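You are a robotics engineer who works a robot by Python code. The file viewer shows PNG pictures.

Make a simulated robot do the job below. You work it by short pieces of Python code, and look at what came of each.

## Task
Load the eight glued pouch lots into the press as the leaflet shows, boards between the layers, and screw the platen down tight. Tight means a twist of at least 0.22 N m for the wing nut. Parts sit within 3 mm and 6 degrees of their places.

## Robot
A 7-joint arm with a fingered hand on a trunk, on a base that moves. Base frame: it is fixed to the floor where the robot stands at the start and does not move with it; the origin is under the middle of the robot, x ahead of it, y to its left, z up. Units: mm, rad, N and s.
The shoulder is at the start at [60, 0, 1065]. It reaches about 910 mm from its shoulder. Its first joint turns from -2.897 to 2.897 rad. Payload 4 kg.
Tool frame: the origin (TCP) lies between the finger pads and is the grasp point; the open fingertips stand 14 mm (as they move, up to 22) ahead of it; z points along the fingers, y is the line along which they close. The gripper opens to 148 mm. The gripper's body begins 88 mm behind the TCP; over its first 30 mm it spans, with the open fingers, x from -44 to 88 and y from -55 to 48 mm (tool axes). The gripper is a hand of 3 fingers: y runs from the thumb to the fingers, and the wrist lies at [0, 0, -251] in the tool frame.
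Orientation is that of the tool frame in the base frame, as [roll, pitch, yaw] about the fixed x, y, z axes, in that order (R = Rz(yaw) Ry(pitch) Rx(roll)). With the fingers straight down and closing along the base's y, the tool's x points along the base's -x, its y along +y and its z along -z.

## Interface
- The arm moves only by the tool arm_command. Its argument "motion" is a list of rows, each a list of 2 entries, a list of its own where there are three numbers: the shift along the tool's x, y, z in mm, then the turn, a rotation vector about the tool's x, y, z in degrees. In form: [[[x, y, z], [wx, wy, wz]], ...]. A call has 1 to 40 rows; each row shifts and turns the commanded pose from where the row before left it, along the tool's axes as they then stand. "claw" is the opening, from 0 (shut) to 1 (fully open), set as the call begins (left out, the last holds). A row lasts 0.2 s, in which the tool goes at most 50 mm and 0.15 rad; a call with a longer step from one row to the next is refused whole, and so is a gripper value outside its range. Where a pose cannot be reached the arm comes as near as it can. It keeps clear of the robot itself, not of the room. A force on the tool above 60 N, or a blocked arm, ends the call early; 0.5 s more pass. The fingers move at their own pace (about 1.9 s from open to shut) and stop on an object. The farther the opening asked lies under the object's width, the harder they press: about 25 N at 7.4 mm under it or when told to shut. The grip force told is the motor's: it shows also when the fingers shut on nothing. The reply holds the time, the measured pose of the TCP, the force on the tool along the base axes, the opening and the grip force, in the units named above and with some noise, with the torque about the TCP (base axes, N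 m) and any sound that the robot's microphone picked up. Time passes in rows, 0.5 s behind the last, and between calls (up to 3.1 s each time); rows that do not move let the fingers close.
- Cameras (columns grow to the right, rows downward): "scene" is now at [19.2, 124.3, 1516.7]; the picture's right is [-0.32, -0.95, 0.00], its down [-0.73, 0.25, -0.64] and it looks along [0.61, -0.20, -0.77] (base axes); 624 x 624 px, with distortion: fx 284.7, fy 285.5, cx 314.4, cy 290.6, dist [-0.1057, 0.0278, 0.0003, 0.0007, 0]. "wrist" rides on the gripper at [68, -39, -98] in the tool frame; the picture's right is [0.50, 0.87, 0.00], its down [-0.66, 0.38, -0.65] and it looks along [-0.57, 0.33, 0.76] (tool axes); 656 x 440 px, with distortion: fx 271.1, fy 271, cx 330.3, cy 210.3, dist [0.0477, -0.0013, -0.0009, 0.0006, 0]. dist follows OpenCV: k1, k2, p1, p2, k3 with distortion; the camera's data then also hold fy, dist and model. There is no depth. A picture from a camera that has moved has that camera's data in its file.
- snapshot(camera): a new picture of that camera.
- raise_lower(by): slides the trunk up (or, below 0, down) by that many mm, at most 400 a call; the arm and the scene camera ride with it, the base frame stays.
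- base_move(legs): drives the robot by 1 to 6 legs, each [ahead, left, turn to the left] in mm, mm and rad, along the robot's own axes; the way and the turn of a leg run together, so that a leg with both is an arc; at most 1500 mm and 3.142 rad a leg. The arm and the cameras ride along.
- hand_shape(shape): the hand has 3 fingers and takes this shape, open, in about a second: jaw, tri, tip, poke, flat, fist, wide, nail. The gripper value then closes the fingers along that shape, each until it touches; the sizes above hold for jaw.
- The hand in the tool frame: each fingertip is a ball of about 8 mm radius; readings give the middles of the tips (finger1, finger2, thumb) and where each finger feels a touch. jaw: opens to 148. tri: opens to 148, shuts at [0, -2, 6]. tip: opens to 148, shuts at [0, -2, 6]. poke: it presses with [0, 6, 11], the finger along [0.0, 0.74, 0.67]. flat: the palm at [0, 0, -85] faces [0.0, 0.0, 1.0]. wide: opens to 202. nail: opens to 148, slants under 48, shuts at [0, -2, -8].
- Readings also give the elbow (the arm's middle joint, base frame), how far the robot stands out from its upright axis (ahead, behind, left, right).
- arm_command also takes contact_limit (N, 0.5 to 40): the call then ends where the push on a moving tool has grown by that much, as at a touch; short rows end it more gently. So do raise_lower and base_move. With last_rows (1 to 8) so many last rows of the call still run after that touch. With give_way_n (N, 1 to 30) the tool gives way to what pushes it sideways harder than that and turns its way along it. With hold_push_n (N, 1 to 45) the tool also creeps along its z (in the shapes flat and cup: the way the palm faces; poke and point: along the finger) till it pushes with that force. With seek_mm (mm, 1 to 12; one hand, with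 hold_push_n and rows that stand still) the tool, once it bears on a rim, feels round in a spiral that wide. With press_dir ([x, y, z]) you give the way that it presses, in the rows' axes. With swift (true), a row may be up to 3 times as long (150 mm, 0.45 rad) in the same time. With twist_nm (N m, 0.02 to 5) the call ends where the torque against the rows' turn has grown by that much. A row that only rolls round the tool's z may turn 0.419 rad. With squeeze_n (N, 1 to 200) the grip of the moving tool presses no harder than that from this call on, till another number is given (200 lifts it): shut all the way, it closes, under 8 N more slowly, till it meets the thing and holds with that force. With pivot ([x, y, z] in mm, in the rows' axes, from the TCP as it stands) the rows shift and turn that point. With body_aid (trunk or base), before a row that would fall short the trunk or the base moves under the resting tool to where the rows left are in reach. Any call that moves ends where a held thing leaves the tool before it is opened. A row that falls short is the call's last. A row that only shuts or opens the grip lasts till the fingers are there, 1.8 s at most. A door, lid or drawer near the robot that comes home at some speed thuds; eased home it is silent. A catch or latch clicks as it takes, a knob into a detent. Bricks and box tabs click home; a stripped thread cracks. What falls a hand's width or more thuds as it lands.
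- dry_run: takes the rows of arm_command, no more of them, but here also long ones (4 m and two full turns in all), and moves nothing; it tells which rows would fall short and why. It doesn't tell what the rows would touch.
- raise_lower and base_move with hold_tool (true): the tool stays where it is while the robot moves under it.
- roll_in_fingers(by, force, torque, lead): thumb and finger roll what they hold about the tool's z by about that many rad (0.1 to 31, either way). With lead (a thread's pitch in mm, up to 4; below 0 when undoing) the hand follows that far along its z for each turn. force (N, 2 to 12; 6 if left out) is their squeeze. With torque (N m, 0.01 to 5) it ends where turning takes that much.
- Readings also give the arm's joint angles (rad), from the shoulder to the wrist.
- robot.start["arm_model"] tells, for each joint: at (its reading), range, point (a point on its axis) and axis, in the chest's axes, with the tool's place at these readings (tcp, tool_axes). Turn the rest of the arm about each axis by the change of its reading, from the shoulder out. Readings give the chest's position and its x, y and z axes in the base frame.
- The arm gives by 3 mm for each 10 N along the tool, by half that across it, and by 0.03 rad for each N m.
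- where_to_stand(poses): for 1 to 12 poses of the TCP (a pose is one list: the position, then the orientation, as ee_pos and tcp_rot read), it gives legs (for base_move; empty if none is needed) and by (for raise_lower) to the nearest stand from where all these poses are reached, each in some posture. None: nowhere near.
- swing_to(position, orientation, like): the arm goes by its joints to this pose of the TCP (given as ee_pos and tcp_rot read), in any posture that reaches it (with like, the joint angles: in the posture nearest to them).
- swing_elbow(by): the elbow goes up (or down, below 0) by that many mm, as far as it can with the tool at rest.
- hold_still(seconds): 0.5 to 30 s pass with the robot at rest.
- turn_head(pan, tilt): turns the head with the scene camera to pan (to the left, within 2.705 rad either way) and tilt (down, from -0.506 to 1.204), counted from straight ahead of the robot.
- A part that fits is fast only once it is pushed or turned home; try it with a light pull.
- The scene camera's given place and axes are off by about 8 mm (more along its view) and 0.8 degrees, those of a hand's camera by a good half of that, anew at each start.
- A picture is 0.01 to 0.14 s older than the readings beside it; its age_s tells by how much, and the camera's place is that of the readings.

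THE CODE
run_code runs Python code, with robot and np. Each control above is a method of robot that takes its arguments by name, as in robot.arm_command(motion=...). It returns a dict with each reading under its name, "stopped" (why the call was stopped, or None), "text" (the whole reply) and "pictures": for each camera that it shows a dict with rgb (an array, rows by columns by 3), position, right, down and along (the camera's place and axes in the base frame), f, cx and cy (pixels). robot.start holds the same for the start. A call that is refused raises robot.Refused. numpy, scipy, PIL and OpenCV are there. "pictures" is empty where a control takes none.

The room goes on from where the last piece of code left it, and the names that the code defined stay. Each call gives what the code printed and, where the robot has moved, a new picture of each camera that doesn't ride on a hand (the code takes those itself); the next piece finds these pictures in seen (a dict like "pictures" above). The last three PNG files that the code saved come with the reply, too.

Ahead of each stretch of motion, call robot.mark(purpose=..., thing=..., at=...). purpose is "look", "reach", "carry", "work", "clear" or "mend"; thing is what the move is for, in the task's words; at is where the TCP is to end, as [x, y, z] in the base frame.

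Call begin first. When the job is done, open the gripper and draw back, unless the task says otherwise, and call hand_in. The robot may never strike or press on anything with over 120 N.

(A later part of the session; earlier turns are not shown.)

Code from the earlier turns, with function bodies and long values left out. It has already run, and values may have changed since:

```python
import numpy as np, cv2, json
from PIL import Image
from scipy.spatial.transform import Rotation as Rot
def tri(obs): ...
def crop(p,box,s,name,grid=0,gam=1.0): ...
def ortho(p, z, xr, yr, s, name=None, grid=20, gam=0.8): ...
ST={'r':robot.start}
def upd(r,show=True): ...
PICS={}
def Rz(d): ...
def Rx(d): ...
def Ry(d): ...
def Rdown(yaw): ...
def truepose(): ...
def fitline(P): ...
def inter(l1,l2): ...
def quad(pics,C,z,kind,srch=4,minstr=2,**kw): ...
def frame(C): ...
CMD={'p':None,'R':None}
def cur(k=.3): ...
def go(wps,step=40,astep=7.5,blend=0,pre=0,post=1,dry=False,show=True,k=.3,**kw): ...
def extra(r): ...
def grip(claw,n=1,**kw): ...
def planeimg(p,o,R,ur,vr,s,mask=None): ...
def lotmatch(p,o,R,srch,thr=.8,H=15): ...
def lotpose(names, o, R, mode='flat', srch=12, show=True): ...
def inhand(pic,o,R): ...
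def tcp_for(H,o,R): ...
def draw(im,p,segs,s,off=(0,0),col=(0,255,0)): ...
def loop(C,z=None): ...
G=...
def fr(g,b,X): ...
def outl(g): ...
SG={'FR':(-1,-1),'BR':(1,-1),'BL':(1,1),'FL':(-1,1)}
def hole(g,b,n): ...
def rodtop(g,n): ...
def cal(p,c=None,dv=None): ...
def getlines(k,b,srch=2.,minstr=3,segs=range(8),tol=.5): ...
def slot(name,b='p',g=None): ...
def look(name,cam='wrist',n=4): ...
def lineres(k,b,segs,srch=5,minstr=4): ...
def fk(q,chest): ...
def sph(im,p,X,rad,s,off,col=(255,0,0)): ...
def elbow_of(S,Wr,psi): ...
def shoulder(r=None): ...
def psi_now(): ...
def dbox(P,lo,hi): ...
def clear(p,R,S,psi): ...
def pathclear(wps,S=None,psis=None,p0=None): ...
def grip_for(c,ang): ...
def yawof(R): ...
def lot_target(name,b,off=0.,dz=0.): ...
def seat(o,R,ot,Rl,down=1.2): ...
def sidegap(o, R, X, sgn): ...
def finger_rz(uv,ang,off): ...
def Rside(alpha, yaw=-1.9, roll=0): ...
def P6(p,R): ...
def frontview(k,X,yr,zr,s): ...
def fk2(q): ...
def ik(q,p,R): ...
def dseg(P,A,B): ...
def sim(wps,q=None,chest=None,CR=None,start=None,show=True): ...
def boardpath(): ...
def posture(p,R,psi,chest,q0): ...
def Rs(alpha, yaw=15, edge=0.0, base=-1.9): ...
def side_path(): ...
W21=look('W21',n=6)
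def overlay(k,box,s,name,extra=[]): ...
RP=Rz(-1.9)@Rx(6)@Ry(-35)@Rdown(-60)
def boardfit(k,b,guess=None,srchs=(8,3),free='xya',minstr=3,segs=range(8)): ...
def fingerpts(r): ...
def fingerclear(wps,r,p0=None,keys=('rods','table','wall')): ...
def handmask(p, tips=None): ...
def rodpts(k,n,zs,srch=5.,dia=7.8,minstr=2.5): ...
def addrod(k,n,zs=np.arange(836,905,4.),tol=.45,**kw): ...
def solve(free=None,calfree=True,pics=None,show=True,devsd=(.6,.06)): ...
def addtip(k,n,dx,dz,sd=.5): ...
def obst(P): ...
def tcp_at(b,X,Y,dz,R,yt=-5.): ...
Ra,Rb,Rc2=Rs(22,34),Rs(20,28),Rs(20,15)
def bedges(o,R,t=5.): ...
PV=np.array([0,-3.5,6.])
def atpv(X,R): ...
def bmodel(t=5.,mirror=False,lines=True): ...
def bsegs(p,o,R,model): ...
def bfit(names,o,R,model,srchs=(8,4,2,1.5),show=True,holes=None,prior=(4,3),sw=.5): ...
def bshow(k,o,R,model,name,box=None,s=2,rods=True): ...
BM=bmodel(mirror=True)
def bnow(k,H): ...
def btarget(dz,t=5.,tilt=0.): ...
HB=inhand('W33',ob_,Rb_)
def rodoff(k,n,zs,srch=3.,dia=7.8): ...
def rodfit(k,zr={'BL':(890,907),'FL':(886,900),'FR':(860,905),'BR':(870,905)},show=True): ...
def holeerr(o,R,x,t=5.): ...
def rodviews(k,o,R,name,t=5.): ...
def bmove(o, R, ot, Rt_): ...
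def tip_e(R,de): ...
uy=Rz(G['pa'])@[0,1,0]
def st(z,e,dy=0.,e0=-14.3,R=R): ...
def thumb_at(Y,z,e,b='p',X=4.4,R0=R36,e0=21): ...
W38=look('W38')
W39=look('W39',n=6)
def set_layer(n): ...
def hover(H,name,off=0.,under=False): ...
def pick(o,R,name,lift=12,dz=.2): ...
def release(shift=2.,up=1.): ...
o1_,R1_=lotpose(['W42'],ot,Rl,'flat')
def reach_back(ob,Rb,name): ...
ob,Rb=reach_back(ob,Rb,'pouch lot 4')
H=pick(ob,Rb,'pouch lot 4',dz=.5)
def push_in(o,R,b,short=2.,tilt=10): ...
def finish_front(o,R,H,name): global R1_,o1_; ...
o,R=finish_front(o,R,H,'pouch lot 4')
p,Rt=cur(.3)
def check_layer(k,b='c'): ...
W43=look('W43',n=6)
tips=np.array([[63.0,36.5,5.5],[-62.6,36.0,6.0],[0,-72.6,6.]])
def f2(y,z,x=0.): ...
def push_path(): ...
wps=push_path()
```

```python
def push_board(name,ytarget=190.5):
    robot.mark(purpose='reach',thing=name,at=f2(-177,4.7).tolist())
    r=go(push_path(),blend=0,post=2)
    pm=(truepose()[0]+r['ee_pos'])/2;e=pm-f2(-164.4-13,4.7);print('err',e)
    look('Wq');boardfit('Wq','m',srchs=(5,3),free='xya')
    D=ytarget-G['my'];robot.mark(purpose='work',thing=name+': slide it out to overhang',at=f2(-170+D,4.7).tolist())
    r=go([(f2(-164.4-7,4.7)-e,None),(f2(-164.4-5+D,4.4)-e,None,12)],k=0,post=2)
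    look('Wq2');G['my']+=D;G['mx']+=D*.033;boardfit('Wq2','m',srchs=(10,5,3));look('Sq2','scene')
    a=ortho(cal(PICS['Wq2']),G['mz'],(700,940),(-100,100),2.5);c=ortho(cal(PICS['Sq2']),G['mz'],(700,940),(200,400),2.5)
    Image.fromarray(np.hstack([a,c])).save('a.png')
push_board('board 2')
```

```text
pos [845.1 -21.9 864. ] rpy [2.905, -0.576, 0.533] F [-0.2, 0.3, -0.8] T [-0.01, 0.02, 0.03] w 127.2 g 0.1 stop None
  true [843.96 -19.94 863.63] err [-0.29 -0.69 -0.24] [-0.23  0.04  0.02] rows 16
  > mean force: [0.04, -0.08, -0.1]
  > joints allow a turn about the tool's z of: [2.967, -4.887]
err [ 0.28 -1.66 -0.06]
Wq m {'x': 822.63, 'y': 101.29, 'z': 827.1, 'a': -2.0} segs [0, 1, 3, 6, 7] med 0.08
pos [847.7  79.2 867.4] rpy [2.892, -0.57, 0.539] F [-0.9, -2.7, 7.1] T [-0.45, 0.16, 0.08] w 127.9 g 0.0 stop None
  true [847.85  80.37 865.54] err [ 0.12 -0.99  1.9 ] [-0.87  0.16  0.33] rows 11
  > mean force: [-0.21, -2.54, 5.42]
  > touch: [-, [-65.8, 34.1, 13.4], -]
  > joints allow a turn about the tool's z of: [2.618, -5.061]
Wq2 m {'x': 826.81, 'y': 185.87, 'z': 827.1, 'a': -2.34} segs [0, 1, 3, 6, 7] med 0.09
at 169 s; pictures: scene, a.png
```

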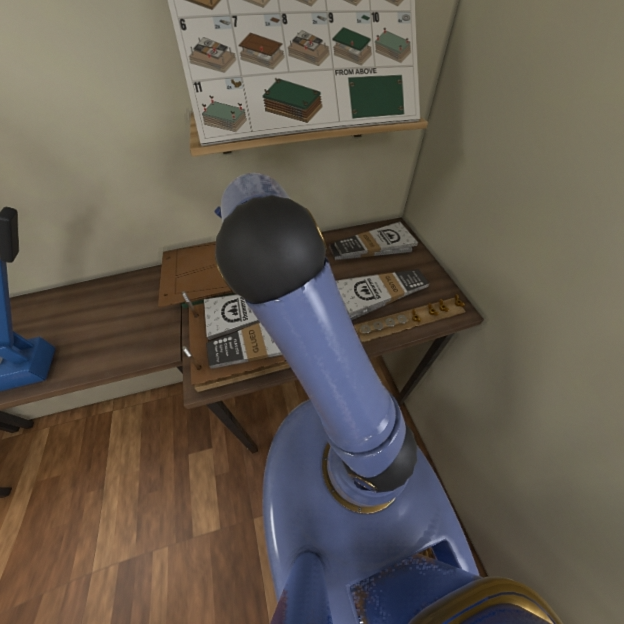

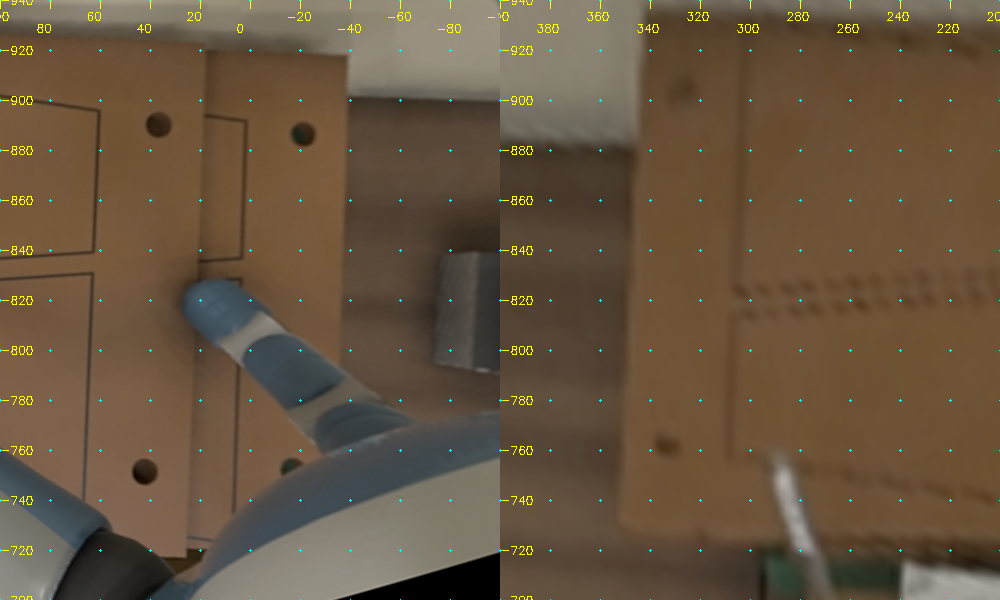

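```python
def pre_path(): return [(tcp_at('m',-124,132,30,Ra),Ra),(tcp_at('m',-122,124,-1.5,Ra),Ra,12)]
def in_path(): return [(tcp_at('m',-100,120,-1.5,Rb),Rb,12),(tcp_at('m',5,113,-1.5,Rc2),Rc2,22)]
Ra,Rb,Rc2=Rs(22,34),Rs(20,28),Rs(20,15)
G['my']+=5
p,R=cur()
up=[(p+uy*5,None),(p+[-6,2,22],None),([745,115,945],Ry(-25)@Rx(-8)@Rdown(-62))]
q=sim(up)
for dy in(222,190,160):
    c=np.array(ST['r']['chest position'])+[-4,dy,0];print('base',c)
    X=tcp_at('m',5,113,-1.5,Rc2)
    sim([([715,345,905],Rs(35,38))]+pre_path()+in_path()+[(X+[-3,0,45],Rs(0,15,-3)),(X+[-14,-5,100],Rs(0,15,-15)),([650,303,932],None),([607,236,924],None)],q,c)
```

```text
[848.  86. 864.] clear 54 ledge err 0.0 q [-0.72  0.46 -0.72  1.79  0.66  0.45  0.73] elbow [ 410.   99. 1206.]
[842.  83. 886.] clear 37 ledge err 0.0 q [-0.77  0.42 -0.77  1.78  0.6   0.49  0.77] elbow [ 397.   95. 1213.]
[745. 115. 945.] clear 26 ledge err 0.0 q [-1.37  0.33 -1.21  1.76  0.1   0.86  1.29] elbow [ 322.  115. 1230.]
base [199.7 226.1 916. ]
[715. 345. 905.] clear 3 lever err 0.3 q [-1.63  0.82 -1.33  1.84 -0.2   0.87  1.53] elbow [ 283.  480. 1139.]
[706. 331. 864.] clear 32 lever err 0.0 q [-1.65  1.1  -1.31  1.9  -0.2   0.82  1.73] elbow [ 274.  531. 1061.]
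[708. 323. 832.] clear 29 table err 0.2 q [-1.62  1.15 -1.27  1.92 -0.18  0.77  1.77] elbow [ 281.  539. 1043.]
[730. 318. 832.] clear 25 table err 0.0 q [-1.5   1.21 -1.24  1.76 -0.15  0.9   1.77] elbow [ 319.  541. 1024.]
[836. 307. 832.] clear 17 lever err 0.0 q [-1.02  1.35 -1.17  1.05 -0.08  1.33  1.72] elbow [465. 488. 975.]
[833. 307. 877.] clear 24 lever err 0.0 q [-1.05  1.53 -1.31  1.02 -0.26  1.41  1.77] elbow [460. 499. 922.]
[822. 302. 932.] clear 33 table err 0.3 q [-1.11  1.55 -1.39  1.14 -0.39  1.36  1.72] elbow [444. 510. 916.]
[650. 303. 932.] clear 43 lever err 0.3 q [-1.64  1.5  -1.38  1.83 -0.38  1.22  1.83] elbow [275. 563. 934.]
[607. 236. 924.] clear 41 rods err 0.2 q [-1.73  1.51 -1.37  2.13 -0.38  1.03  1.91] elbow [245. 564. 929.]
base [199.7 194.1 916. ]
[715. 345. 905.] clear 12 lever err 0.3 q [-1.62  0.85 -1.29  1.75 -0.17  0.95  1.55] elbow [ 284.  455. 1130.]
[706. 331. 864.] clear 32 lever err 0.0 q [-1.65  1.11 -1.29  1.8  -0.19  0.92  1.73] elbow [ 274.  501. 1056.]
[708. 323. 832.] clear 29 table err 0.2 q [-1.63  1.16 -1.25  1.83 -0.17  0.86  1.77] elbow [ 280.  508. 1040.]
[730. 318. 832.] clear 25 table err 0.0 q [-1.51  1.22 -1.23  1.67 -0.14  0.99  1.78] elbow [ 318.  511. 1020.]
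[836. 307. 832.] clear 22 lever err 0.0 q [-1.    1.38 -1.16  0.91 -0.07  1.44  1.73] elbow [471. 453. 965.]
[833. 307. 877.] clear 25 table err 0.0 q [-1.02  1.54 -1.3   0.86 -0.26  1.53  1.74] elbow [467. 461. 917.]
[822. 302. 932.] clear 33 table err 0.3 q [-1.09  1.55 -1.38  1.01 -0.39  1.47  1.69] elbow [448. 475. 915.]
[650. 303. 932.] clear 47 lever err 0.3 q [-1.64  1.49 -1.37  1.74 -0.37  1.32  1.8 ] elbow [274. 531. 936.]
[607. 236. 924.] clear 41 rods err 0.2 q [-1.75  1.49 -1.36  2.05 -0.37  1.13  1.89] elbow [238. 531. 935.]
base [199.7 164.1 916. ]
[715. 345. 905.] clear 17 lever err 0.3 q [-1.61  0.88 -1.26  1.66 -0.15  1.02  1.56] elbow [ 287.  432. 1121.]
[706. 331. 864.] clear 32 lever err 0.0 q [-1.64  1.13 -1.26  1.71 -0.18  1.    1.74] elbow [ 276.  474. 1051.]
[708. 323. 832.] clear 29 table err 0.2 q [-1.62  1.17 -1.22  1.74 -0.15  0.95  1.78] elbow [ 280.  480. 1035.]
[730. 318. 832.] clear 25 table err 0.0 q [-1.5   1.24 -1.21  1.57 -0.13  1.08  1.78] elbow [ 319.  482. 1014.]
[836. 307. 832.] clear 25 table err 0.0 q [-0.96  1.42 -1.15  0.74 -0.06  1.56  1.73] elbow [482. 416. 953.]
[833. 307. 877.] clear 25 table err 0.0 q [-0.97  1.56 -1.3   0.67 -0.26  1.66  1.72] elbow [481. 419. 909.]
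[822. 302. 932.] clear 33 table err 0.3 q [-1.06  1.56 -1.37  0.86 -0.39  1.57  1.65] elbow [457. 438. 911.]
[650. 303. 932.] clear 48 table err 0.3 q [-1.64  1.49 -1.36  1.64 -0.37  1.4   1.77] elbow [276. 501. 936.]
[607. 236. 924.] clear 41 rods err 0.3 q [-1.76  1.49 -1.35  1.97 -0.36  1.22  1.86] elbow [234. 501. 937.]
at 169 s; pictures: none, as the robot has not moved
```

```python
r=go(up[:2],k=0,post=0)
robot.mark(purpose='reach',thing='board 2',at=[836,307,832])
r=go([([740,110,945],Ry(-25)@Rx(-8)@Rdown(-62))],claw=.243,squeeze_n=200,post=1);print(r['fingertips'],r['elbow'],psi_now())
r=upd(robot.swing_elbow(by=40));print(r['elbow'],psi_now(),r['joint angles']);extra(r)
for dy in(222,200,180):
    c=np.array(ST['r']['chest position'])+[-4,dy,0];print('base',c)
    X=tcp_at('m',5,113,-1.5,Rc2)
    sim([([712,338,900],Rs(32,38))]+pre_path()+in_path()+[(X+[-3,0,45],Rs(0,15,-3)),(X+[-14,-5,100],Rs(0,15,-15)),([650,303,932],None),([607,236,924],None)],None,c)
```

```text
pos [841.4  81.8 885.8] rpy [2.905, -0.576, 0.53] F [-0.1, -0.1, 0.5] T [-0.03, 0.03, 0.0] w 128.2 g 0.1 stop None
  true [841.32  83.76 886.85] err [-0.45  0.7   0.65] [-0.15  0.01  0.13] rows 2
  > joints allow a turn about the tool's z of: [2.618, -5.061]
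pos [740.1 109.  946. ] rpy [2.811, -0.32, 0.506] F [0.4, 0.5, -0.4] T [-0.02, -0.01, 0.01] w 49.4 g 0.0 stop None
  true [740.88 109.3  946.16] err [ 0.88 -0.7   1.16] [ 0.11 -0.07 -0.3 ] rows 5
  > joints allow a turn about the tool's z of: [2.443, -4.538]
[[24.7, 16.1, 6.4], [-25.4, 14.2, 6.4], [0.3, -37.5, 5.8]] [315.6, 110.3, 1232.1] 0.3553728855930471
pos [740.4 108.7 946.1] rpy [2.811, -0.319, 0.506] F [0.3, -0.8, -0.3] T [-0.01, -0.03, -0.01] w 35.2 g 0.0 stop None
[321.2, 87.0, 1238.7] 0.24986917805504838 [-1.314, 0.25, -1.098, 1.777, -0.035, 0.862, 1.4]
  > out of reach, approached as far as the arm can: row 1
base [200.1 226.2 915.9]
[712. 338. 900.] clear 9 lever err 0.3 q [-1.61  0.75 -1.22  1.88 -0.41  0.87  1.73] elbow [ 288.  465. 1154.]
[706. 331. 864.] clear 42 lever err 0.0 q [-1.6   0.98 -1.2   1.9  -0.4   0.86  1.89] elbow [ 287.  513. 1093.]
[708. 323. 832.] clear 29 table err 0.2 q [-1.58  1.04 -1.16  1.92 -0.38  0.8   1.94] elbow [ 295.  523. 1075.]
[730. 318. 832.] clear 25 table err 0.0 q [-1.46  1.1  -1.12  1.76 -0.34  0.93  1.92] elbow [ 331.  526. 1055.]
[836. 307. 832.] clear 16 lever err 0.0 q [-0.98  1.29 -1.03  1.05 -0.23  1.34  1.8 ] elbow [471. 479. 993.]
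[833. 307. 877.] clear 23 lever err 0.0 q [-1.03  1.45 -1.17  1.02 -0.41  1.43  1.84] elbow [464. 494. 941.]
[822. 302. 932.] clear 33 table err 0.2 q [-1.09  1.47 -1.25  1.14 -0.54  1.4   1.8 ] elbow [448. 506. 939.]
[650. 303. 932.] clear 41 lever err 0.3 q [-1.61  1.36 -1.26  1.84 -0.53  1.28  1.96] elbow [286. 558. 976.]
[607. 236. 924.] clear 41 rods err 0.2 q [-1.69  1.36 -1.27  2.13 -0.55  1.1   2.08] elbow [258. 559. 976.]
base [200.1 204.2 915.9]
[712. 338. 900.] clear 16 lever err 0.3 q [-1.6   0.77 -1.19  1.82 -0.38  0.92  1.73] elbow [ 288.  449. 1148.]
[706. 331. 864.] clear 42 lever err 0.0 q [-1.6   0.99 -1.17  1.83 -0.38  0.92  1.89] elbow [ 287.  494. 1089.]
[708. 323. 832.] clear 29 table err 0.2 q [-1.58  1.05 -1.14  1.86 -0.36  0.86  1.93] elbow [ 294.  503. 1071.]
[730. 318. 832.] clear 25 table err 0.0 q [-1.46  1.11 -1.11  1.7  -0.32  0.99  1.92] elbow [ 330.  506. 1050.]
[836. 307. 832.] clear 20 lever err 0.0 q [-0.98  1.31 -1.03  0.96 -0.22  1.41  1.8 ] elbow [473. 457. 984.]
[833. 307. 877.] clear 25 table err 0.0 q [-1.02  1.47 -1.16  0.92 -0.4   1.51  1.82] elbow [469. 470. 935.]
[822. 302. 932.] clear 33 table err 0.2 q [-1.08  1.48 -1.25  1.06 -0.53  1.47  1.77] elbow [451. 483. 936.]
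[650. 303. 932.] clear 44 lever err 0.3 q [-1.61  1.36 -1.25  1.77 -0.52  1.34  1.94] elbow [285. 536. 975.]
[607. 236. 924.] clear 41 rods err 0.2 q [-1.71  1.35 -1.26  2.08 -0.53  1.16  2.05] elbow [253. 536. 978.]
base [200.1 184.2 915.9]
[712. 338. 900.] clear 21 lever err 0.3 q [-1.6   0.79 -1.17  1.76 -0.36  0.97  1.73] elbow [ 289.  434. 1142.]
[706. 331. 864.] clear 42 lever err 0.0 q [-1.6   1.   -1.15  1.77 -0.36  0.98  1.88] elbow [ 287.  476. 1084.]
[708. 323. 832.] clear 29 table err 0.2 q [-1.58  1.06 -1.12  1.8  -0.34  0.92  1.92] elbow [ 293.  485. 1068.]
[730. 318. 832.] clear 25 table err 0.0 q [-1.46  1.13 -1.1   1.64 -0.31  1.05  1.91] elbow [ 330.  488. 1046.]
[836. 307. 832.] clear 23 lever err 0.0 q [-0.96  1.34 -1.02  0.86 -0.21  1.49  1.79] elbow [478. 436. 975.]
[833. 307. 877.] clear 25 table err 0.0 q [-0.99  1.49 -1.16  0.81 -0.4   1.58  1.79] elbow [475. 445. 928.]
[822. 302. 932.] clear 33 table err 0.2 q [-1.07  1.49 -1.24  0.97 -0.53  1.53  1.74] elbow [454. 460. 932.]
[650. 303. 932.] clear 47 lever err 0.3 q [-1.61  1.37 -1.25  1.71 -0.51  1.4   1.91] elbow [285. 516. 973.]
[607. 236. 924.] clear 41 rods err 0.2 q [-1.72  1.35 -1.25  2.02 -0.52  1.22  2.03] elbow [249. 516. 979.]
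at 173 s; pictures: scene
```

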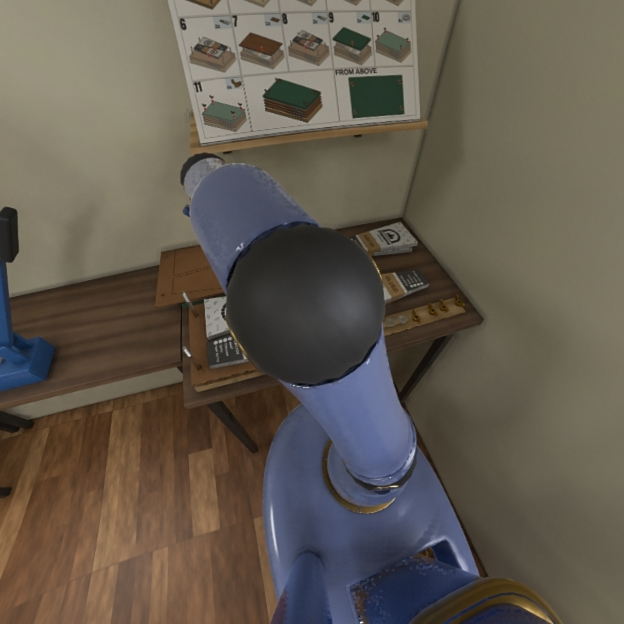

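```python
r=upd(robot.base_move(legs=[[-4,192,0]]));print(r['chest position']);CMD['p']=None
wps=[([722,305,925],Rs(45,50)),([708,335,885],Rs(27,42))]+pre_path()
q=sim(wps);print(fingerclear(wps,26,keys=('rods','table','base')))
```

```text
pos [739.3 302.1 947.4] rpy [2.811, -0.32, 0.504] F [-0.8, 0.7, 0.0] T [0.0, -0.02, 0.01] w 35.2 g 0.0 stop None
[204.1, 197.0, 916.0]
[722. 305. 925.] clear 29 lever err 0.3 q [-1.61  0.43 -1.22  1.92 -0.46  0.8   1.48] elbow [ 295.  348. 1217.]
[708. 335. 885.] clear 44 lever err 0.0 q [-1.69  0.84 -1.21  1.92 -0.45  0.82  1.82] elbow [ 271.  457. 1132.]
[706. 331. 864.] clear 56 lever err 0.0 q [-1.61  0.98 -1.16  1.82 -0.39  0.95  1.9 ] elbow [ 288.  486. 1090.]
[708. 323. 832.] clear 29 table err 0.2 q [-1.59  1.04 -1.13  1.85 -0.37  0.89  1.94] elbow [ 295.  495. 1073.]
[(35, 'rods'), (26, 'rods'), (36, 'table'), (5, 'table')]
at 175 s; pictures: scene
```

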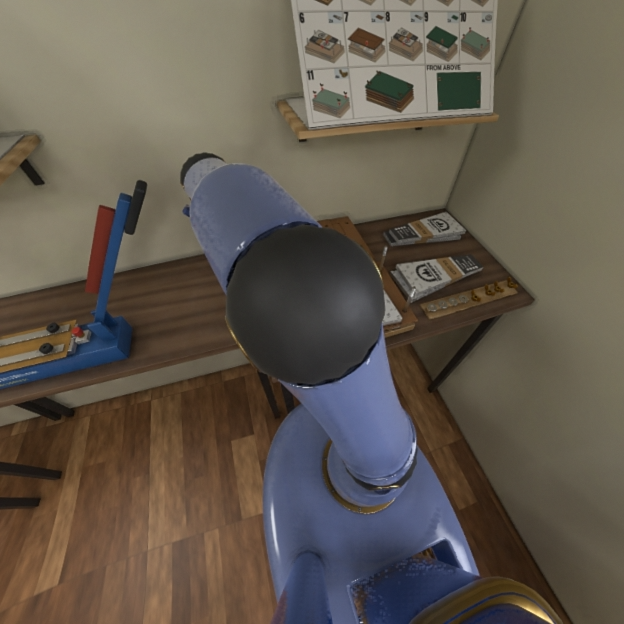

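```python
print(tri([(cal(W21),(318.3,118.3)),(cal(W38),(184.5,148)),(cal(W39),(332,110.7))]))
print(tri([(cal(W21),(219,103.6)),(cal(W38),(211,281))]))
Ra,Rb,Rc2=Rs(23,34),Rs(22,28),Rs(22,15)
wps=[([722,305,925],Rs(45,50)),([708,335,885],Rs(27,42))]+pre_path()
r=go(wps[:3],post=1);print(r['elbow'],r['joint angles'])
look('Wq');boardfit('Wq','m',srchs=(6,3),free='xya',segs=[1,2,4,5,7])
overlay('Wq',(100,0,520,330),2,'a.png',bedges(fr(G,'m',[0,0,0]),Rz(G['ma'])))
```

```text
(array([592.05, 321.76, 785.3 ]), [array([1.5, 0.4]), array([-2. ,  0.3]), array([-1.4,  0.7])])
(array([505.57, 294.44, 805.64]), [array([0.4, 3.6]), array([-4.9,  1.7])])
pos [708.7 330.4 863.8] rpy [1.97, 0.003, 0.562] F [0.6, -0.1, -0.2] T [0.02, 0.0, 0.02] w 35.2 g 0.1 stop None
  true [707.35 330.72 863.  ] err [ 0.93 -0.14 -1.05] [-0.19  0.1   0.08] rows 11
  > joints allow a turn about the tool's z of: [2.269, -5.411]
[291.6, 483.2, 1096.6] [-1.6, 0.967, -1.152, 1.815, -0.391, 0.948, 1.89]
Wq m {'x': 823.96, 'y': 192.11, 'z': 827.1, 'a': -3.03} segs [1, 4, 5, 7] med 0.19
at 177 s; pictures: scene, a.png
```

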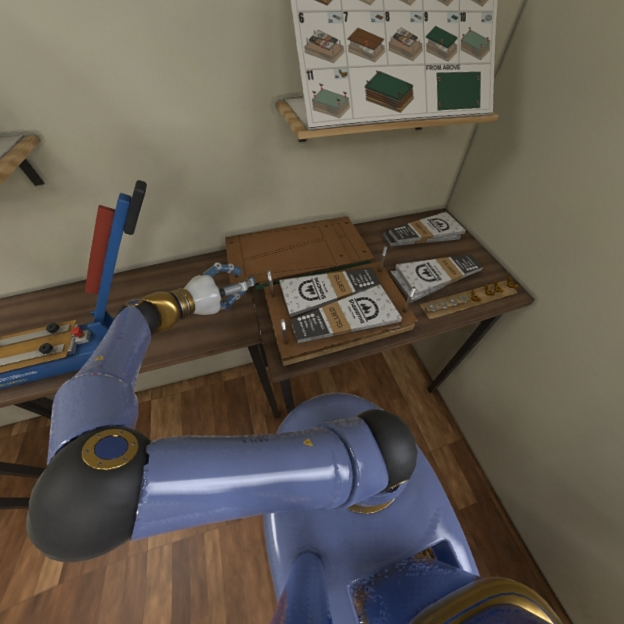

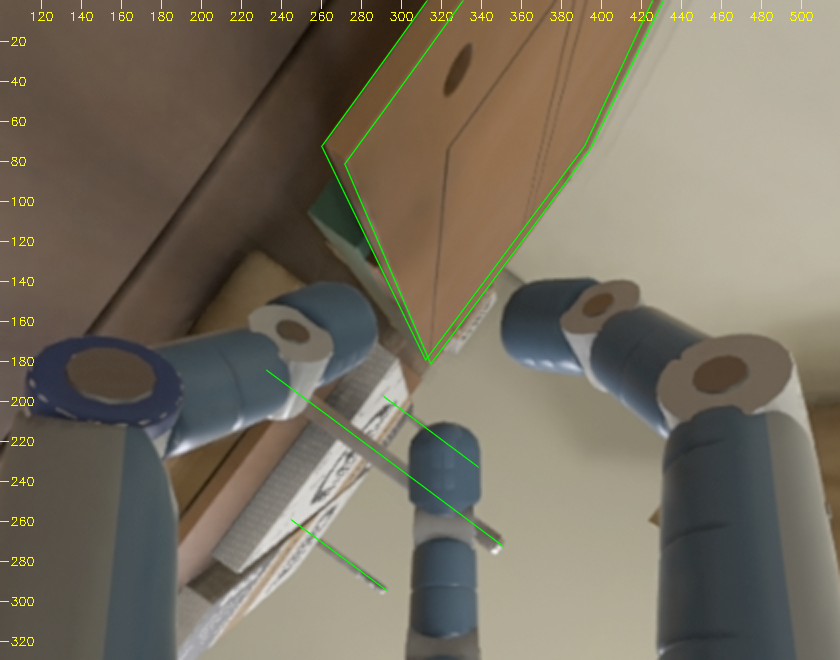

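```python
def refit_m():
    look('Sq','scene',6);o,R=bfit(['Wq','Sq'],fr(G,'m',[0,0,0]),Rz(-2.4),BM,srchs=(4,2,1.5));G['mx'],G['my'],G['ma']=o[0],o[1],yawof(R)
refit_m()
def slide_in():
    r=go(pre_path()[1:],post=1,show=False);pm=(truepose()[0]+r['ee_pos'])/2;e=pm-pre_path()[1][0];print('err',e)
    wps=[(w_[0]-[0,0,e[2]*.7],)+w_[1:] for w_ in in_path()];sim(wps)
    r=go(wps,post=2);p,R=truepose();print(r['elbow'])
    print('tips',[(Rz(-G['ma'])@(p+R@np.array(t)-fr(G,'m',[0,0,0]))).round(1) for t in r['fingertips']])
    look('Wq');overlay('Wq',(100,0,560,330),1.6,'a.png',bedges(fr(G,'m',[0,0,0]),Rz(G['ma'])))
slide_in()
```

```text
['Wq', 'Sq'] board [822.85 191.14 827.24] yaw,roll(y),tilt(x) [-3.71  0.44 -0.34] segs 24 inl 0.88 sd [0.16 0.24 0.08 0.04 0.07 0.06]
  > joints allow a turn about the tool's z of: [2.094, -5.411]
err [ 0.03  0.52 -0.28]
[729. 321. 833.] clear 29 table err 0.0 q [-1.46  1.08 -1.09  1.69 -0.32  1.02  1.91] elbow [ 332.  494. 1060.]
[834. 307. 833.] clear 19 lever err 0.0 q [-0.98  1.28 -1.01  0.96 -0.22  1.42  1.79] elbow [474. 450. 991.]
pos [836.9 308.  831.8] rpy [1.957, -0.002, 0.224] F [0.9, 0.1, -0.2] T [0.02, 0.0, -0.02] w 35.2 g 0.1 stop None
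  true [836.   308.8  832.98] err [1.69 1.63 0.3 ] [ 0.04  0.08 -0.32] rows 9
  > mean force: [-0.04, 0.11, 0.21]
  > joints allow a turn about the tool's z of: [1.571, -5.061]
[478.3, 445.9, 988.1]
tips [array([ 29.7, 114.2,  15.4]), array([-12.7, 102.2,  15.2]), array([  4.7, 122.4, -20.5])]
at 180 s; pictures: scene, a.png
```

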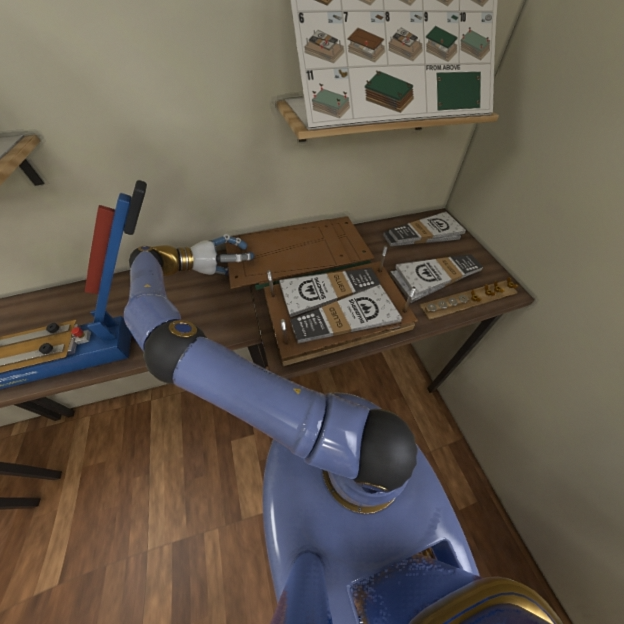

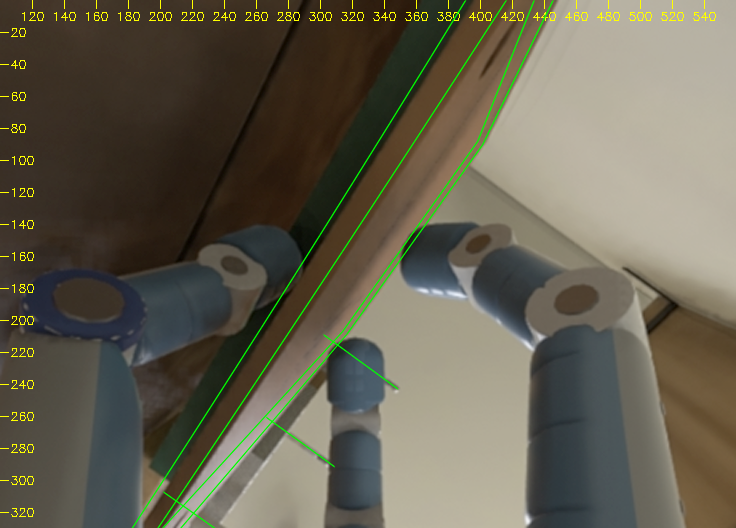

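```python
def lift_board(name):
    r=grip(0,n=2,squeeze_n=200)
    if r['gripper_force']<20: r=grip(0,n=3)
    robot.mark(purpose='carry',thing=name,at=[607,236,G['tz']+45])
    p,R=cur(0);X0=p+R@PV;dz=934-(G['mz']-2.5)
    wps=[atpv(X0+[-2,0,18],Rs(12,15)),atpv(X0+[-5,0,45],Rs(0,15,-3)),atpv(X0+[-10,-2,75],Rs(0,15,-10)),atpv(X0+[-16,-5,dz],Rs(0,15,-14.5))];sim(wps)
    r=go(wps,step=11,astep=4,k=0,post=4);print(r['fingertips'])
    look('Wl');look('Sl','scene',4)
    o,R=bfit(['Sl'],*bnow('Wl',HB),BM,srchs=(10,6,3,2));o,R=bfit(['Wl'],o,R,BM,srchs=(10,6,3,2,1.5));H=inhand('Wl',o,R);print(H[0])
    bshow('Wl',o,R,BM,'w.png',s=1.2);return H
HB=lift_board('board 2')
```

```text
pos [837.6 307.5 832.8] rpy [1.949, -0.003, 0.225] F [0.6, -0.9, 1.4] T [-0.32, -0.09, -0.01] w 5.4 g 24.9 stop None
  tips [[4.7, 5.3, 5.2], [-4.6, 5.1, 5.9], [0.3, -13.8, 5.8]]
  > mean force: [-0.09, -0.01, 0.36]
  > touch: [-, -, [0.3, -9.1, 3.5]]
  > joints allow a turn about the tool's z of: [1.571, -5.061]
[832. 308. 850.] clear 27 table err 0.3 q [-1.01  1.36 -1.06  0.93 -0.29  1.47  1.82] elbow [470. 458. 969.]
[829. 309. 875.] clear 24 table err 0.3 q [-1.03  1.47 -1.15  0.92 -0.41  1.53  1.83] elbow [467. 465. 935.]
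[824. 307. 905.] clear 29 table err 0.2 q [-1.07  1.48 -1.19  0.98 -0.49  1.52  1.79] elbow [459. 471. 934.]
[818. 305. 939.] clear 44 lever err 0.2 q [-1.11  1.45 -1.23  1.06 -0.55  1.49  1.76] elbow [448. 478. 942.]
pos [818.2 301.9 938.2] rpy [1.326, 0.065, 0.218] F [0.1, 0.1, -2.8] T [0.35, -0.03, -0.01] w 6.0 g 24.8 stop None
  true [818.7  302.53 938.97] err [ 0.76 -2.04  0.45] [-0.04 -0.02 -0.1 ] rows 18
  > mean force: [-0.28, -0.24, -2.37]
  > touch: [[28.8, 10.0, -27.0], [-34.3, 10.3, -54.9], [0.2, -6.3, 5.1]]
  > joints allow a turn about the tool's z of: [1.745, -5.061]
[[4.7, 5.3, 5.2], [-5.1, 4.2, 5.1], [0.0, -9.8, 3.6]]
['Sl'] board [809.64 183.29 936.89] yaw,roll(y),tilt(x) [-1.95 -0.98  0.08] segs 12 inl 0.93 sd [1.18 0.31 0.85 0.27 0.21 0.22]
['Wl'] board [810.24 182.86 939.43] yaw,roll(y),tilt(x) [-1.97 -1.04  0.08] segs 11 inl 0.95 sd [0.05 0.12 0.06 0.03 0.04 0.05]
[-34.2  -29.65 111.1 ]
at 186 s; pictures: scene, w.png
```

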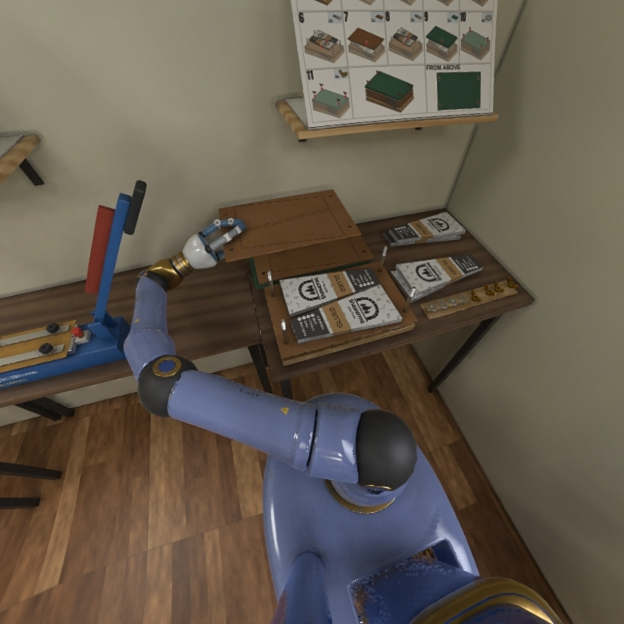

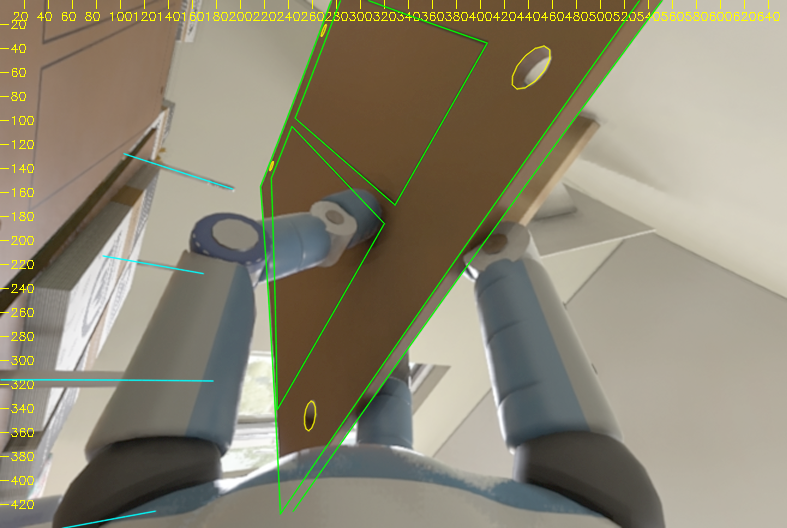

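```python
def hover_board(H,t=5.,model=None):
    model=model or BM
    pt,Rt=tcp_for(H,*btarget(7,t))
    wps=[([650,303,pt[2]+9],Rt),([pt[0]+4,280,pt[2]+6],None),(pt+[0,0,2],None,20),(pt,None)]
    sim(wps);print(fingerclear(wps,13,keys=('rods','table')))
    r=go(wps,step=30,blend=1,post=4);print(r['elbow'])
    return check_board(H,t,model)
def check_board(H,t=5.,model=None):
    model=model or BM
    look('Wh',n=6);o,R=bfit(['Wh'],*bnow('Wh',H),model)
    x=rodfit('Wh',{'BL':(905,909),'FL':(893,906),'FR':(865,905),'BR':(880,905)});holeerr(o,R,x,t);rodviews('Wh',o,R,'a.png',t);return o,R,x
ob_,Rb_,x=hover_board(HB)
```

```text
[650. 303. 931.] clear 41 lever err 0.3 q [-1.62  1.33 -1.23  1.76 -0.53  1.37  1.93] elbow [287. 527. 983.]
[611. 280. 928.] clear 50 table err 0.2 q [-1.72  1.31 -1.23  1.94 -0.53  1.32  1.99] elbow [252. 526. 991.]
[607. 238. 924.] clear 43 rods err 0.0 q [-1.72  1.31 -1.24  2.06 -0.55  1.2   2.05] elbow [253. 526. 990.]
[607. 238. 922.] clear 43 rods err 0.0 q [-1.72  1.32 -1.24  2.06 -0.54  1.2   2.05] elbow [253. 526. 989.]
[(20, 'rods'), (26, 'rods'), (25, 'rods'), (24, 'rods')]
pos [607.6 238.3 921.3] rpy [1.33, 0.085, 0.216] F [0.0, 0.1, -2.7] T [0.34, -0.01, 0.01] w 5.9 g 25.2 stop None
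  true [608.46 238.69 922.2 ] err [ 1.52  0.46 -0.28] [ 0.11 -0.06 -0.07] rows 16
  > mean force: [0.06, 0.04, -2.78]
  > touch: [[29.5, 9.9, -28.7], [-34.3, 10.3, -55.2], [0.2, -6.4, 6.1]]
  > joints allow a turn about the tool's z of: [1.745, -5.585]
[254.6, 526.1, 987.5]
['Wh'] board [600.5  118.88 921.75] yaw,roll(y),tilt(x) [-1.79  0.05  0.37] segs 12 inl 0.92 sd [0.06 0.13 0.07 0.03 0.04 0.05]
FR off -0.42 dia 6.9; BR off -0.57 dia 6.8; BL off -0.25 dia 8.0; FL off -0.32 dia 8.4; 
 rods shift [ 0.38 -0.15  0.03]
{'FR': [1.9, 0.3, 4.7], 'BR': [1.9, 0.7, 4.6], 'BL': [1.2, 0.7, 6.5], 'FL': [1.2, 0.3, 6.6]}
at 190 s; pictures: scene, a.png
```

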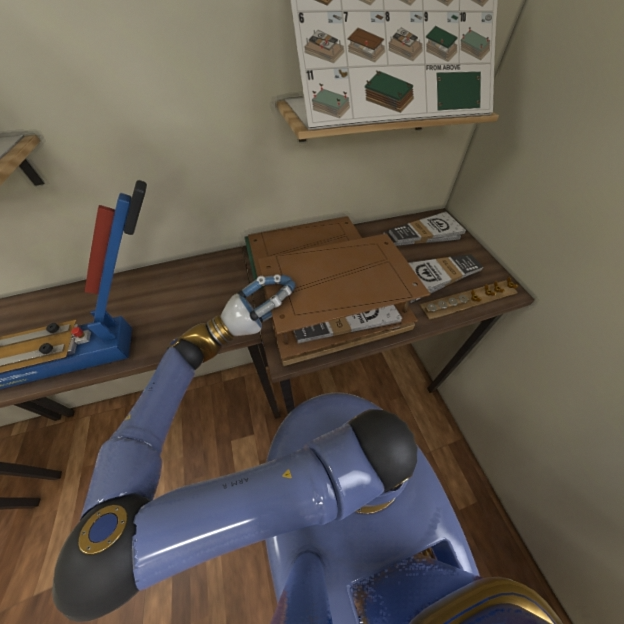

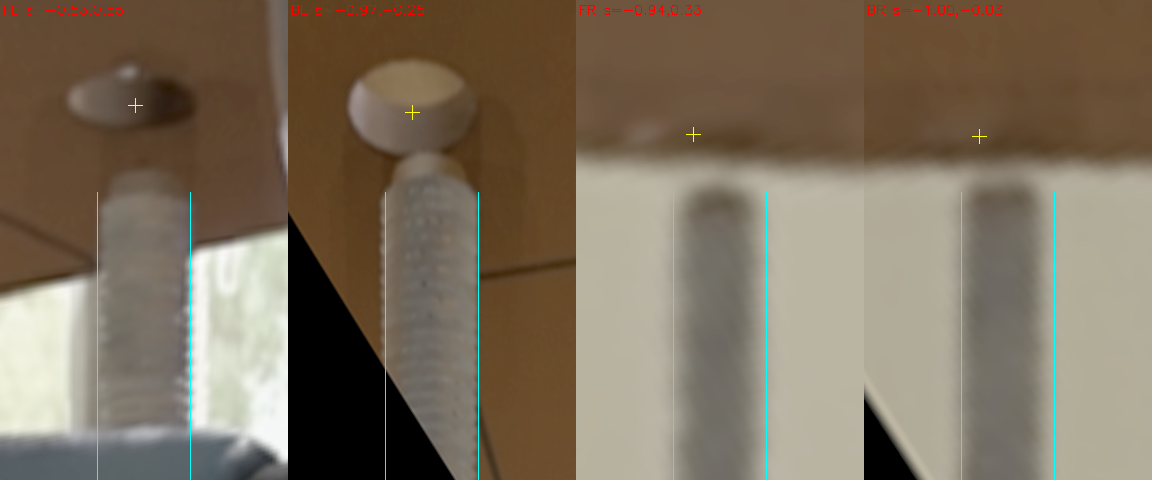

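```python
def thread(o,R,x,H,t=5.,depth=15,model=None):
    ot=np.array([G['px']+x[0],G['py']+x[1]+.15,G['zr']+t+3.5]);Rt_=Rz(G['pa']+x[2])
    p1,R1=bmove(o,R,ot,Rt_)
    r=go([(p1,R1),(p1-[0,0,depth+3.5],None,3.5)],post=3,k=0,contact_limit=6)
    look('Wt');look('St','scene',4);o,R=bfit(['Wt'],*bnow('Wt',H),model or BM)
    a=bshow('Wt',o,R,model or BM,None,s=1.2);b=crop(PICS['St'],(220,215,440,365),3.2,None);Image.fromarray(np.hstack([a[:480],b[:480]])).save('w.png');return o,R
ob_,Rb_=thread(ob_,Rb_,x,HB)
```

```text
pos [606.9 237.6 899.4] rpy [1.33, 0.085, 0.216] F [0.3, 0.5, -2.9] T [0.33, -0.07, -0.04] w 5.9 g 25.3 stop None
  true [606.75 236.89 900.23] err [ 1.12 -1.   -0.89] [ 0.37  0.03 -0.03] rows 10
  > mean force: [-0.4, 0.19, -2.76]
  > touch: [[28.5, 10.6, -28.5], [-33.9, 11.0, -55.2], [-0.5, -7.0, 5.3]]
  > joints allow a turn about the tool's z of: [1.745, -5.76]
['Wt'] board [598.62 116.99 899.75] yaw,roll(y),tilt(x) [-1.87  0.13  0.36] segs 11 inl 0.93 sd [0.06 0.12 0.06 0.03 0.04 0.05]
at 192 s; pictures: scene, w.png
```

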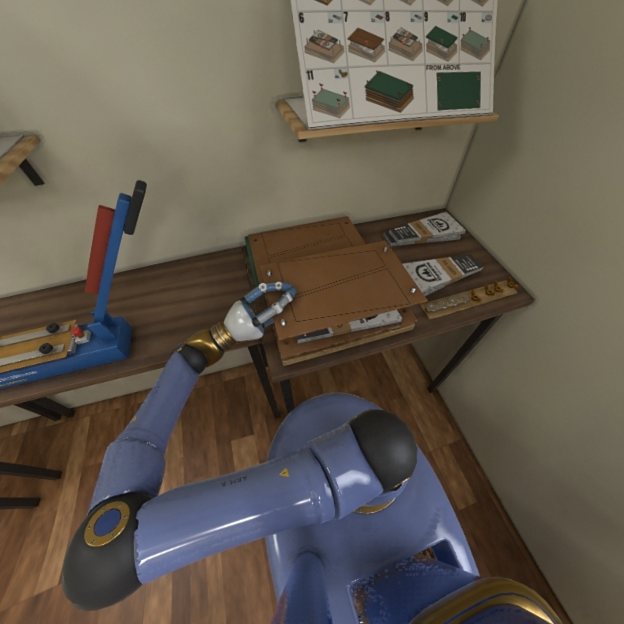

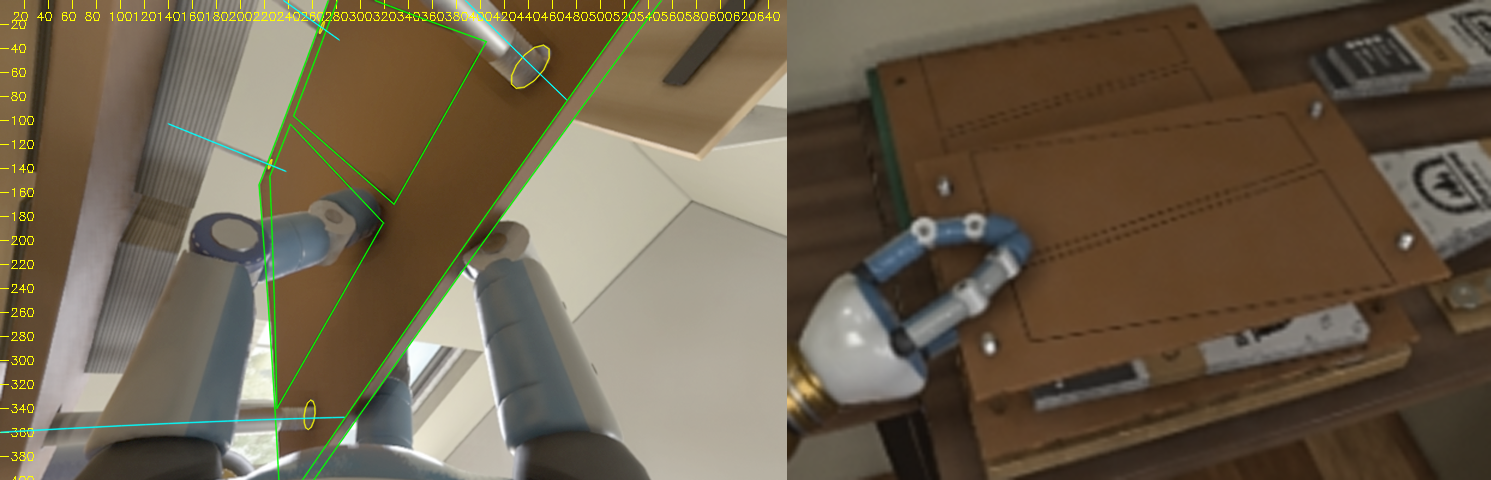

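```python
def lower_board(zb):
    # zb: top of the board under this layer's lots
    p,R=cur(.3);X0=p+R@PV;e0=-np.degrees(np.arcsin(R[2,2]/np.hypot(R[2,2],R[:,2]@uy)));print(X0,e0)
    def st(z,e,dy): return atpv(np.r_[X0[:2],zb+z]+uy*dy,tip_e(R,e-e0))
    wps=[st(72,-10,0),st(59.5,-2,0),st(49.5,12,.2),st(43.5,21,.2)];sim(wps)
    r=go(wps,step=4.5,astep=3.3,k=.3,post=3,contact_limit=15);print(r['fingertips'])
    p,R=truepose();T=Rz(-G['pa'])@(p+R@np.array(r['fingertips'][2])-fr(G,'p',[0,0,0]));print('thumb',T-[0,0,zb-G['pz']])
    look('St','scene',4);bfit(['St'],[598.5,118.5,zb+31],Rz(-2)@Rx(6),BM);return T
T=lower_board(822.4)
```

```text
[607.24 231.04 898.93] -14.61157813929626
[606. 237. 897.] clear 29 table err 0.1 q [-1.71  1.31 -1.21  2.05 -0.48  1.19  2.07] elbow [257. 526. 990.]
[606. 237. 885.] clear 32 table err 0.2 q [-1.71  1.23 -1.21  2.05 -0.42  1.16  2.07] elbow [ 257.  519. 1016.]
[606. 236. 877.] clear 39 table err 0.1 q [-1.72  1.07 -1.26  2.07 -0.35  1.1   2.05] elbow [ 256.  498. 1067.]
[606. 235. 871.] clear 37 rods err 0.1 q [-1.73  0.96 -1.29  2.09 -0.31  1.05  2.04] elbow [ 256.  479. 1100.]
pos [606.4 236.5 881. ] rpy [1.718, -0.025, 0.226] F [1.3, 0.4, 2.0] T [-0.04, -0.04, 0.01] w 4.3 g 25.2 stop stopped in row 11: the force on the tool changed by as much as was asked; the commanded pose now lies on the row's line, as far along as the tool got
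  true [606.27 236.76 882.15] err [ 0.38  1.3  10.9 ] [-12.21   0.29  -0.07] rows 16
  > touch: [-, -, [-0.2, -6.5, 5.0]]
  > joints allow a turn about the tool's z of: [1.92, -5.76]
  > stopped in row 11: the force on the tool changed by as much as was asked; the commanded pose now lies on the row's line, as far along as the tool got
[[4.7, 5.3, 5.2], [-5.5, 5.0, 5.3], [0.2, -9.8, 5.2]]
thumb [  5.1  114.93  49.3 ]
['St'] board [601.78 116.31 856.81] yaw,roll(y),tilt(x) [-1.53 -1.52  4.58] segs 12 inl 0.86 sd [1.24 0.51 1.74 0.41 0.36 0.23]
at 194 s; pictures: scene
```

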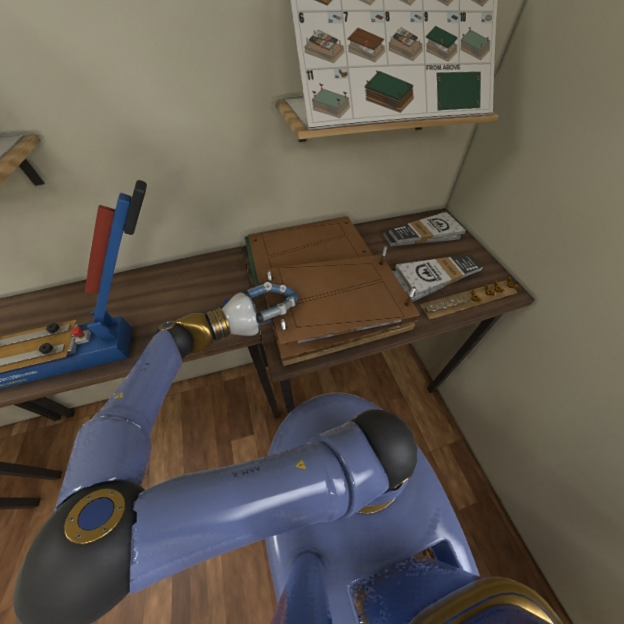

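```python
look('Wt',n=6);o,R=bfit(['Wt'],[598.5,118.5,863],Rz(-2)@Rx(6.7),BM,srchs=(10,6,3,2,1.5))
look('St','scene',8);bfit(['St'],o,R,BM,srchs=(3,2))
a=bshow('Wt',o,R,BM,None,s=1.5);b=crop(PICS['St'],(230,230,440,380),4.4,None);Image.fromarray(np.hstack([a[:660],b[:660]])).save('w.png')
```

```text
['Wt'] board [593.73 120.77 860.41] yaw,roll(y),tilt(x) [2.51 3.11 8.67] segs 10 inl 0.45 sd [0.36 0.61 0.09 0.06 0.06 0.23]
['St'] board [590.64 122.76 864.99] yaw,roll(y),tilt(x) [1.55 5.03 9.19] segs 8 inl 0.82 sd [1.77 0.78 2.54 0.49 0.42 0.31]
at 194 s; pictures: w.png
```

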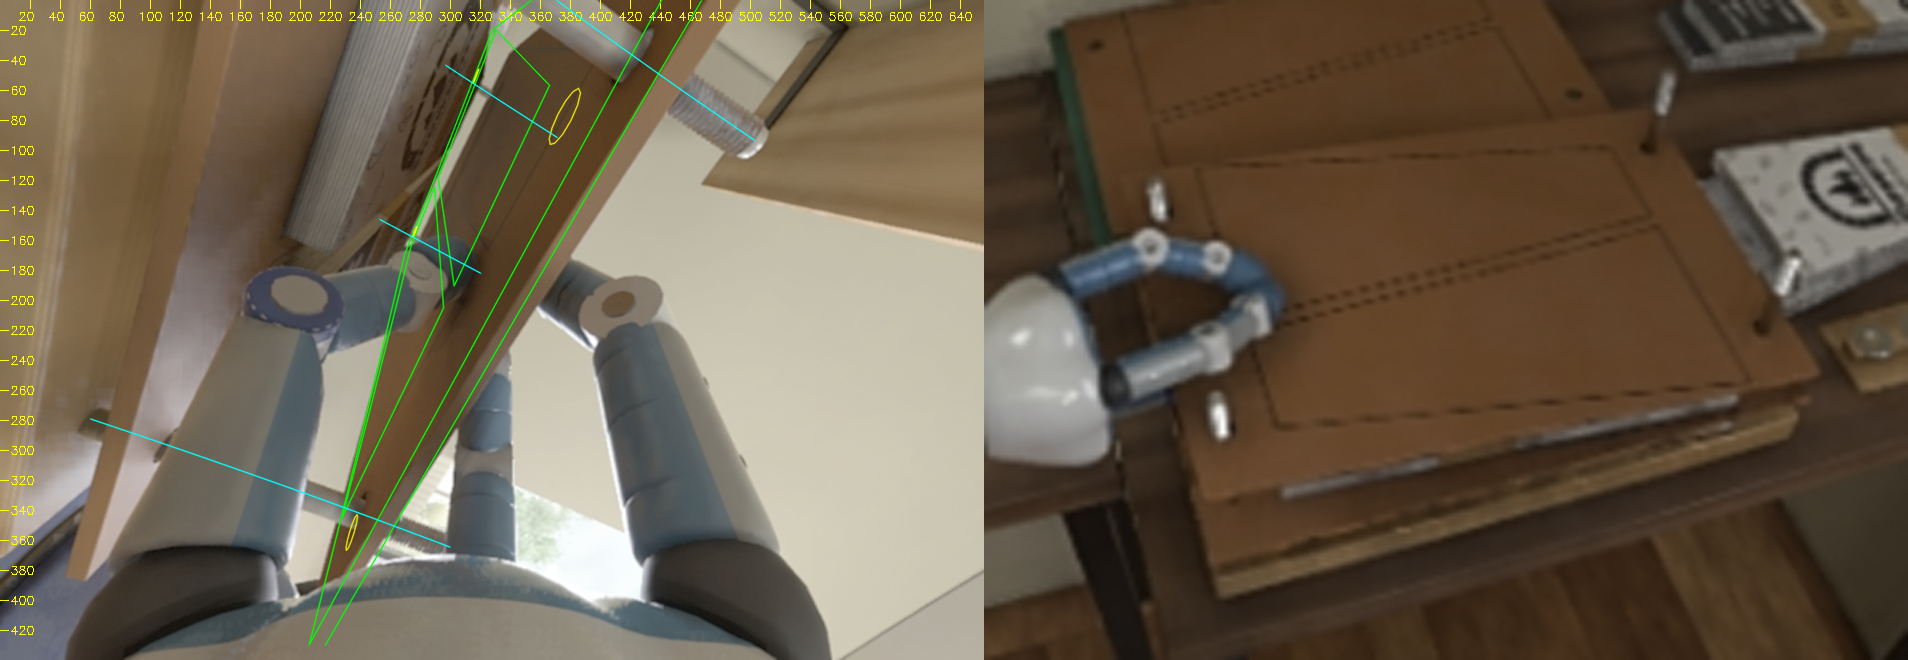

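```python
for z0 in(868,872):
    o,R=bfit(['St'],[598.5,118.5,z0],Rz(-2)@Rx(6.7),BM,srchs=(5,3,2));o,R=bfit(['Wt'],[598.5,118.5,z0],Rz(-2)@Rx(6.7),BM,srchs=(6,3,2,1.5),prior=(1,1))
bshow('Wt',o,R,BM,'w.png',s=1.3)
```

```text
['St'] board [598.67 118.14 865.85] yaw,roll(y),tilt(x) [-1.95 -0.49  6.98] segs 12 inl 0.97 sd [1.07 0.44 1.43 0.32 0.24 0.2 ]
['Wt'] board [602.21 122.39 869.15] yaw,roll(y),tilt(x) [-0.74 -0.21  5.63] segs 11 inl 0.76 sd [0.25 0.36 0.07 0.04 0.03 0.13]
['St'] board [598.73 118.12 865.82] yaw,roll(y),tilt(x) [-1.94 -0.5   6.97] segs 12 inl 0.96 sd [1.1  0.45 1.47 0.32 0.24 0.2 ]
['Wt'] board [599.74 119.36 871.65] yaw,roll(y),tilt(x) [0.44 0.31 6.82] segs 9 inl 0.78 sd [0.29 1.08 0.13 0.08 0.06 0.19]
at 194 s; pictures: w.png
```

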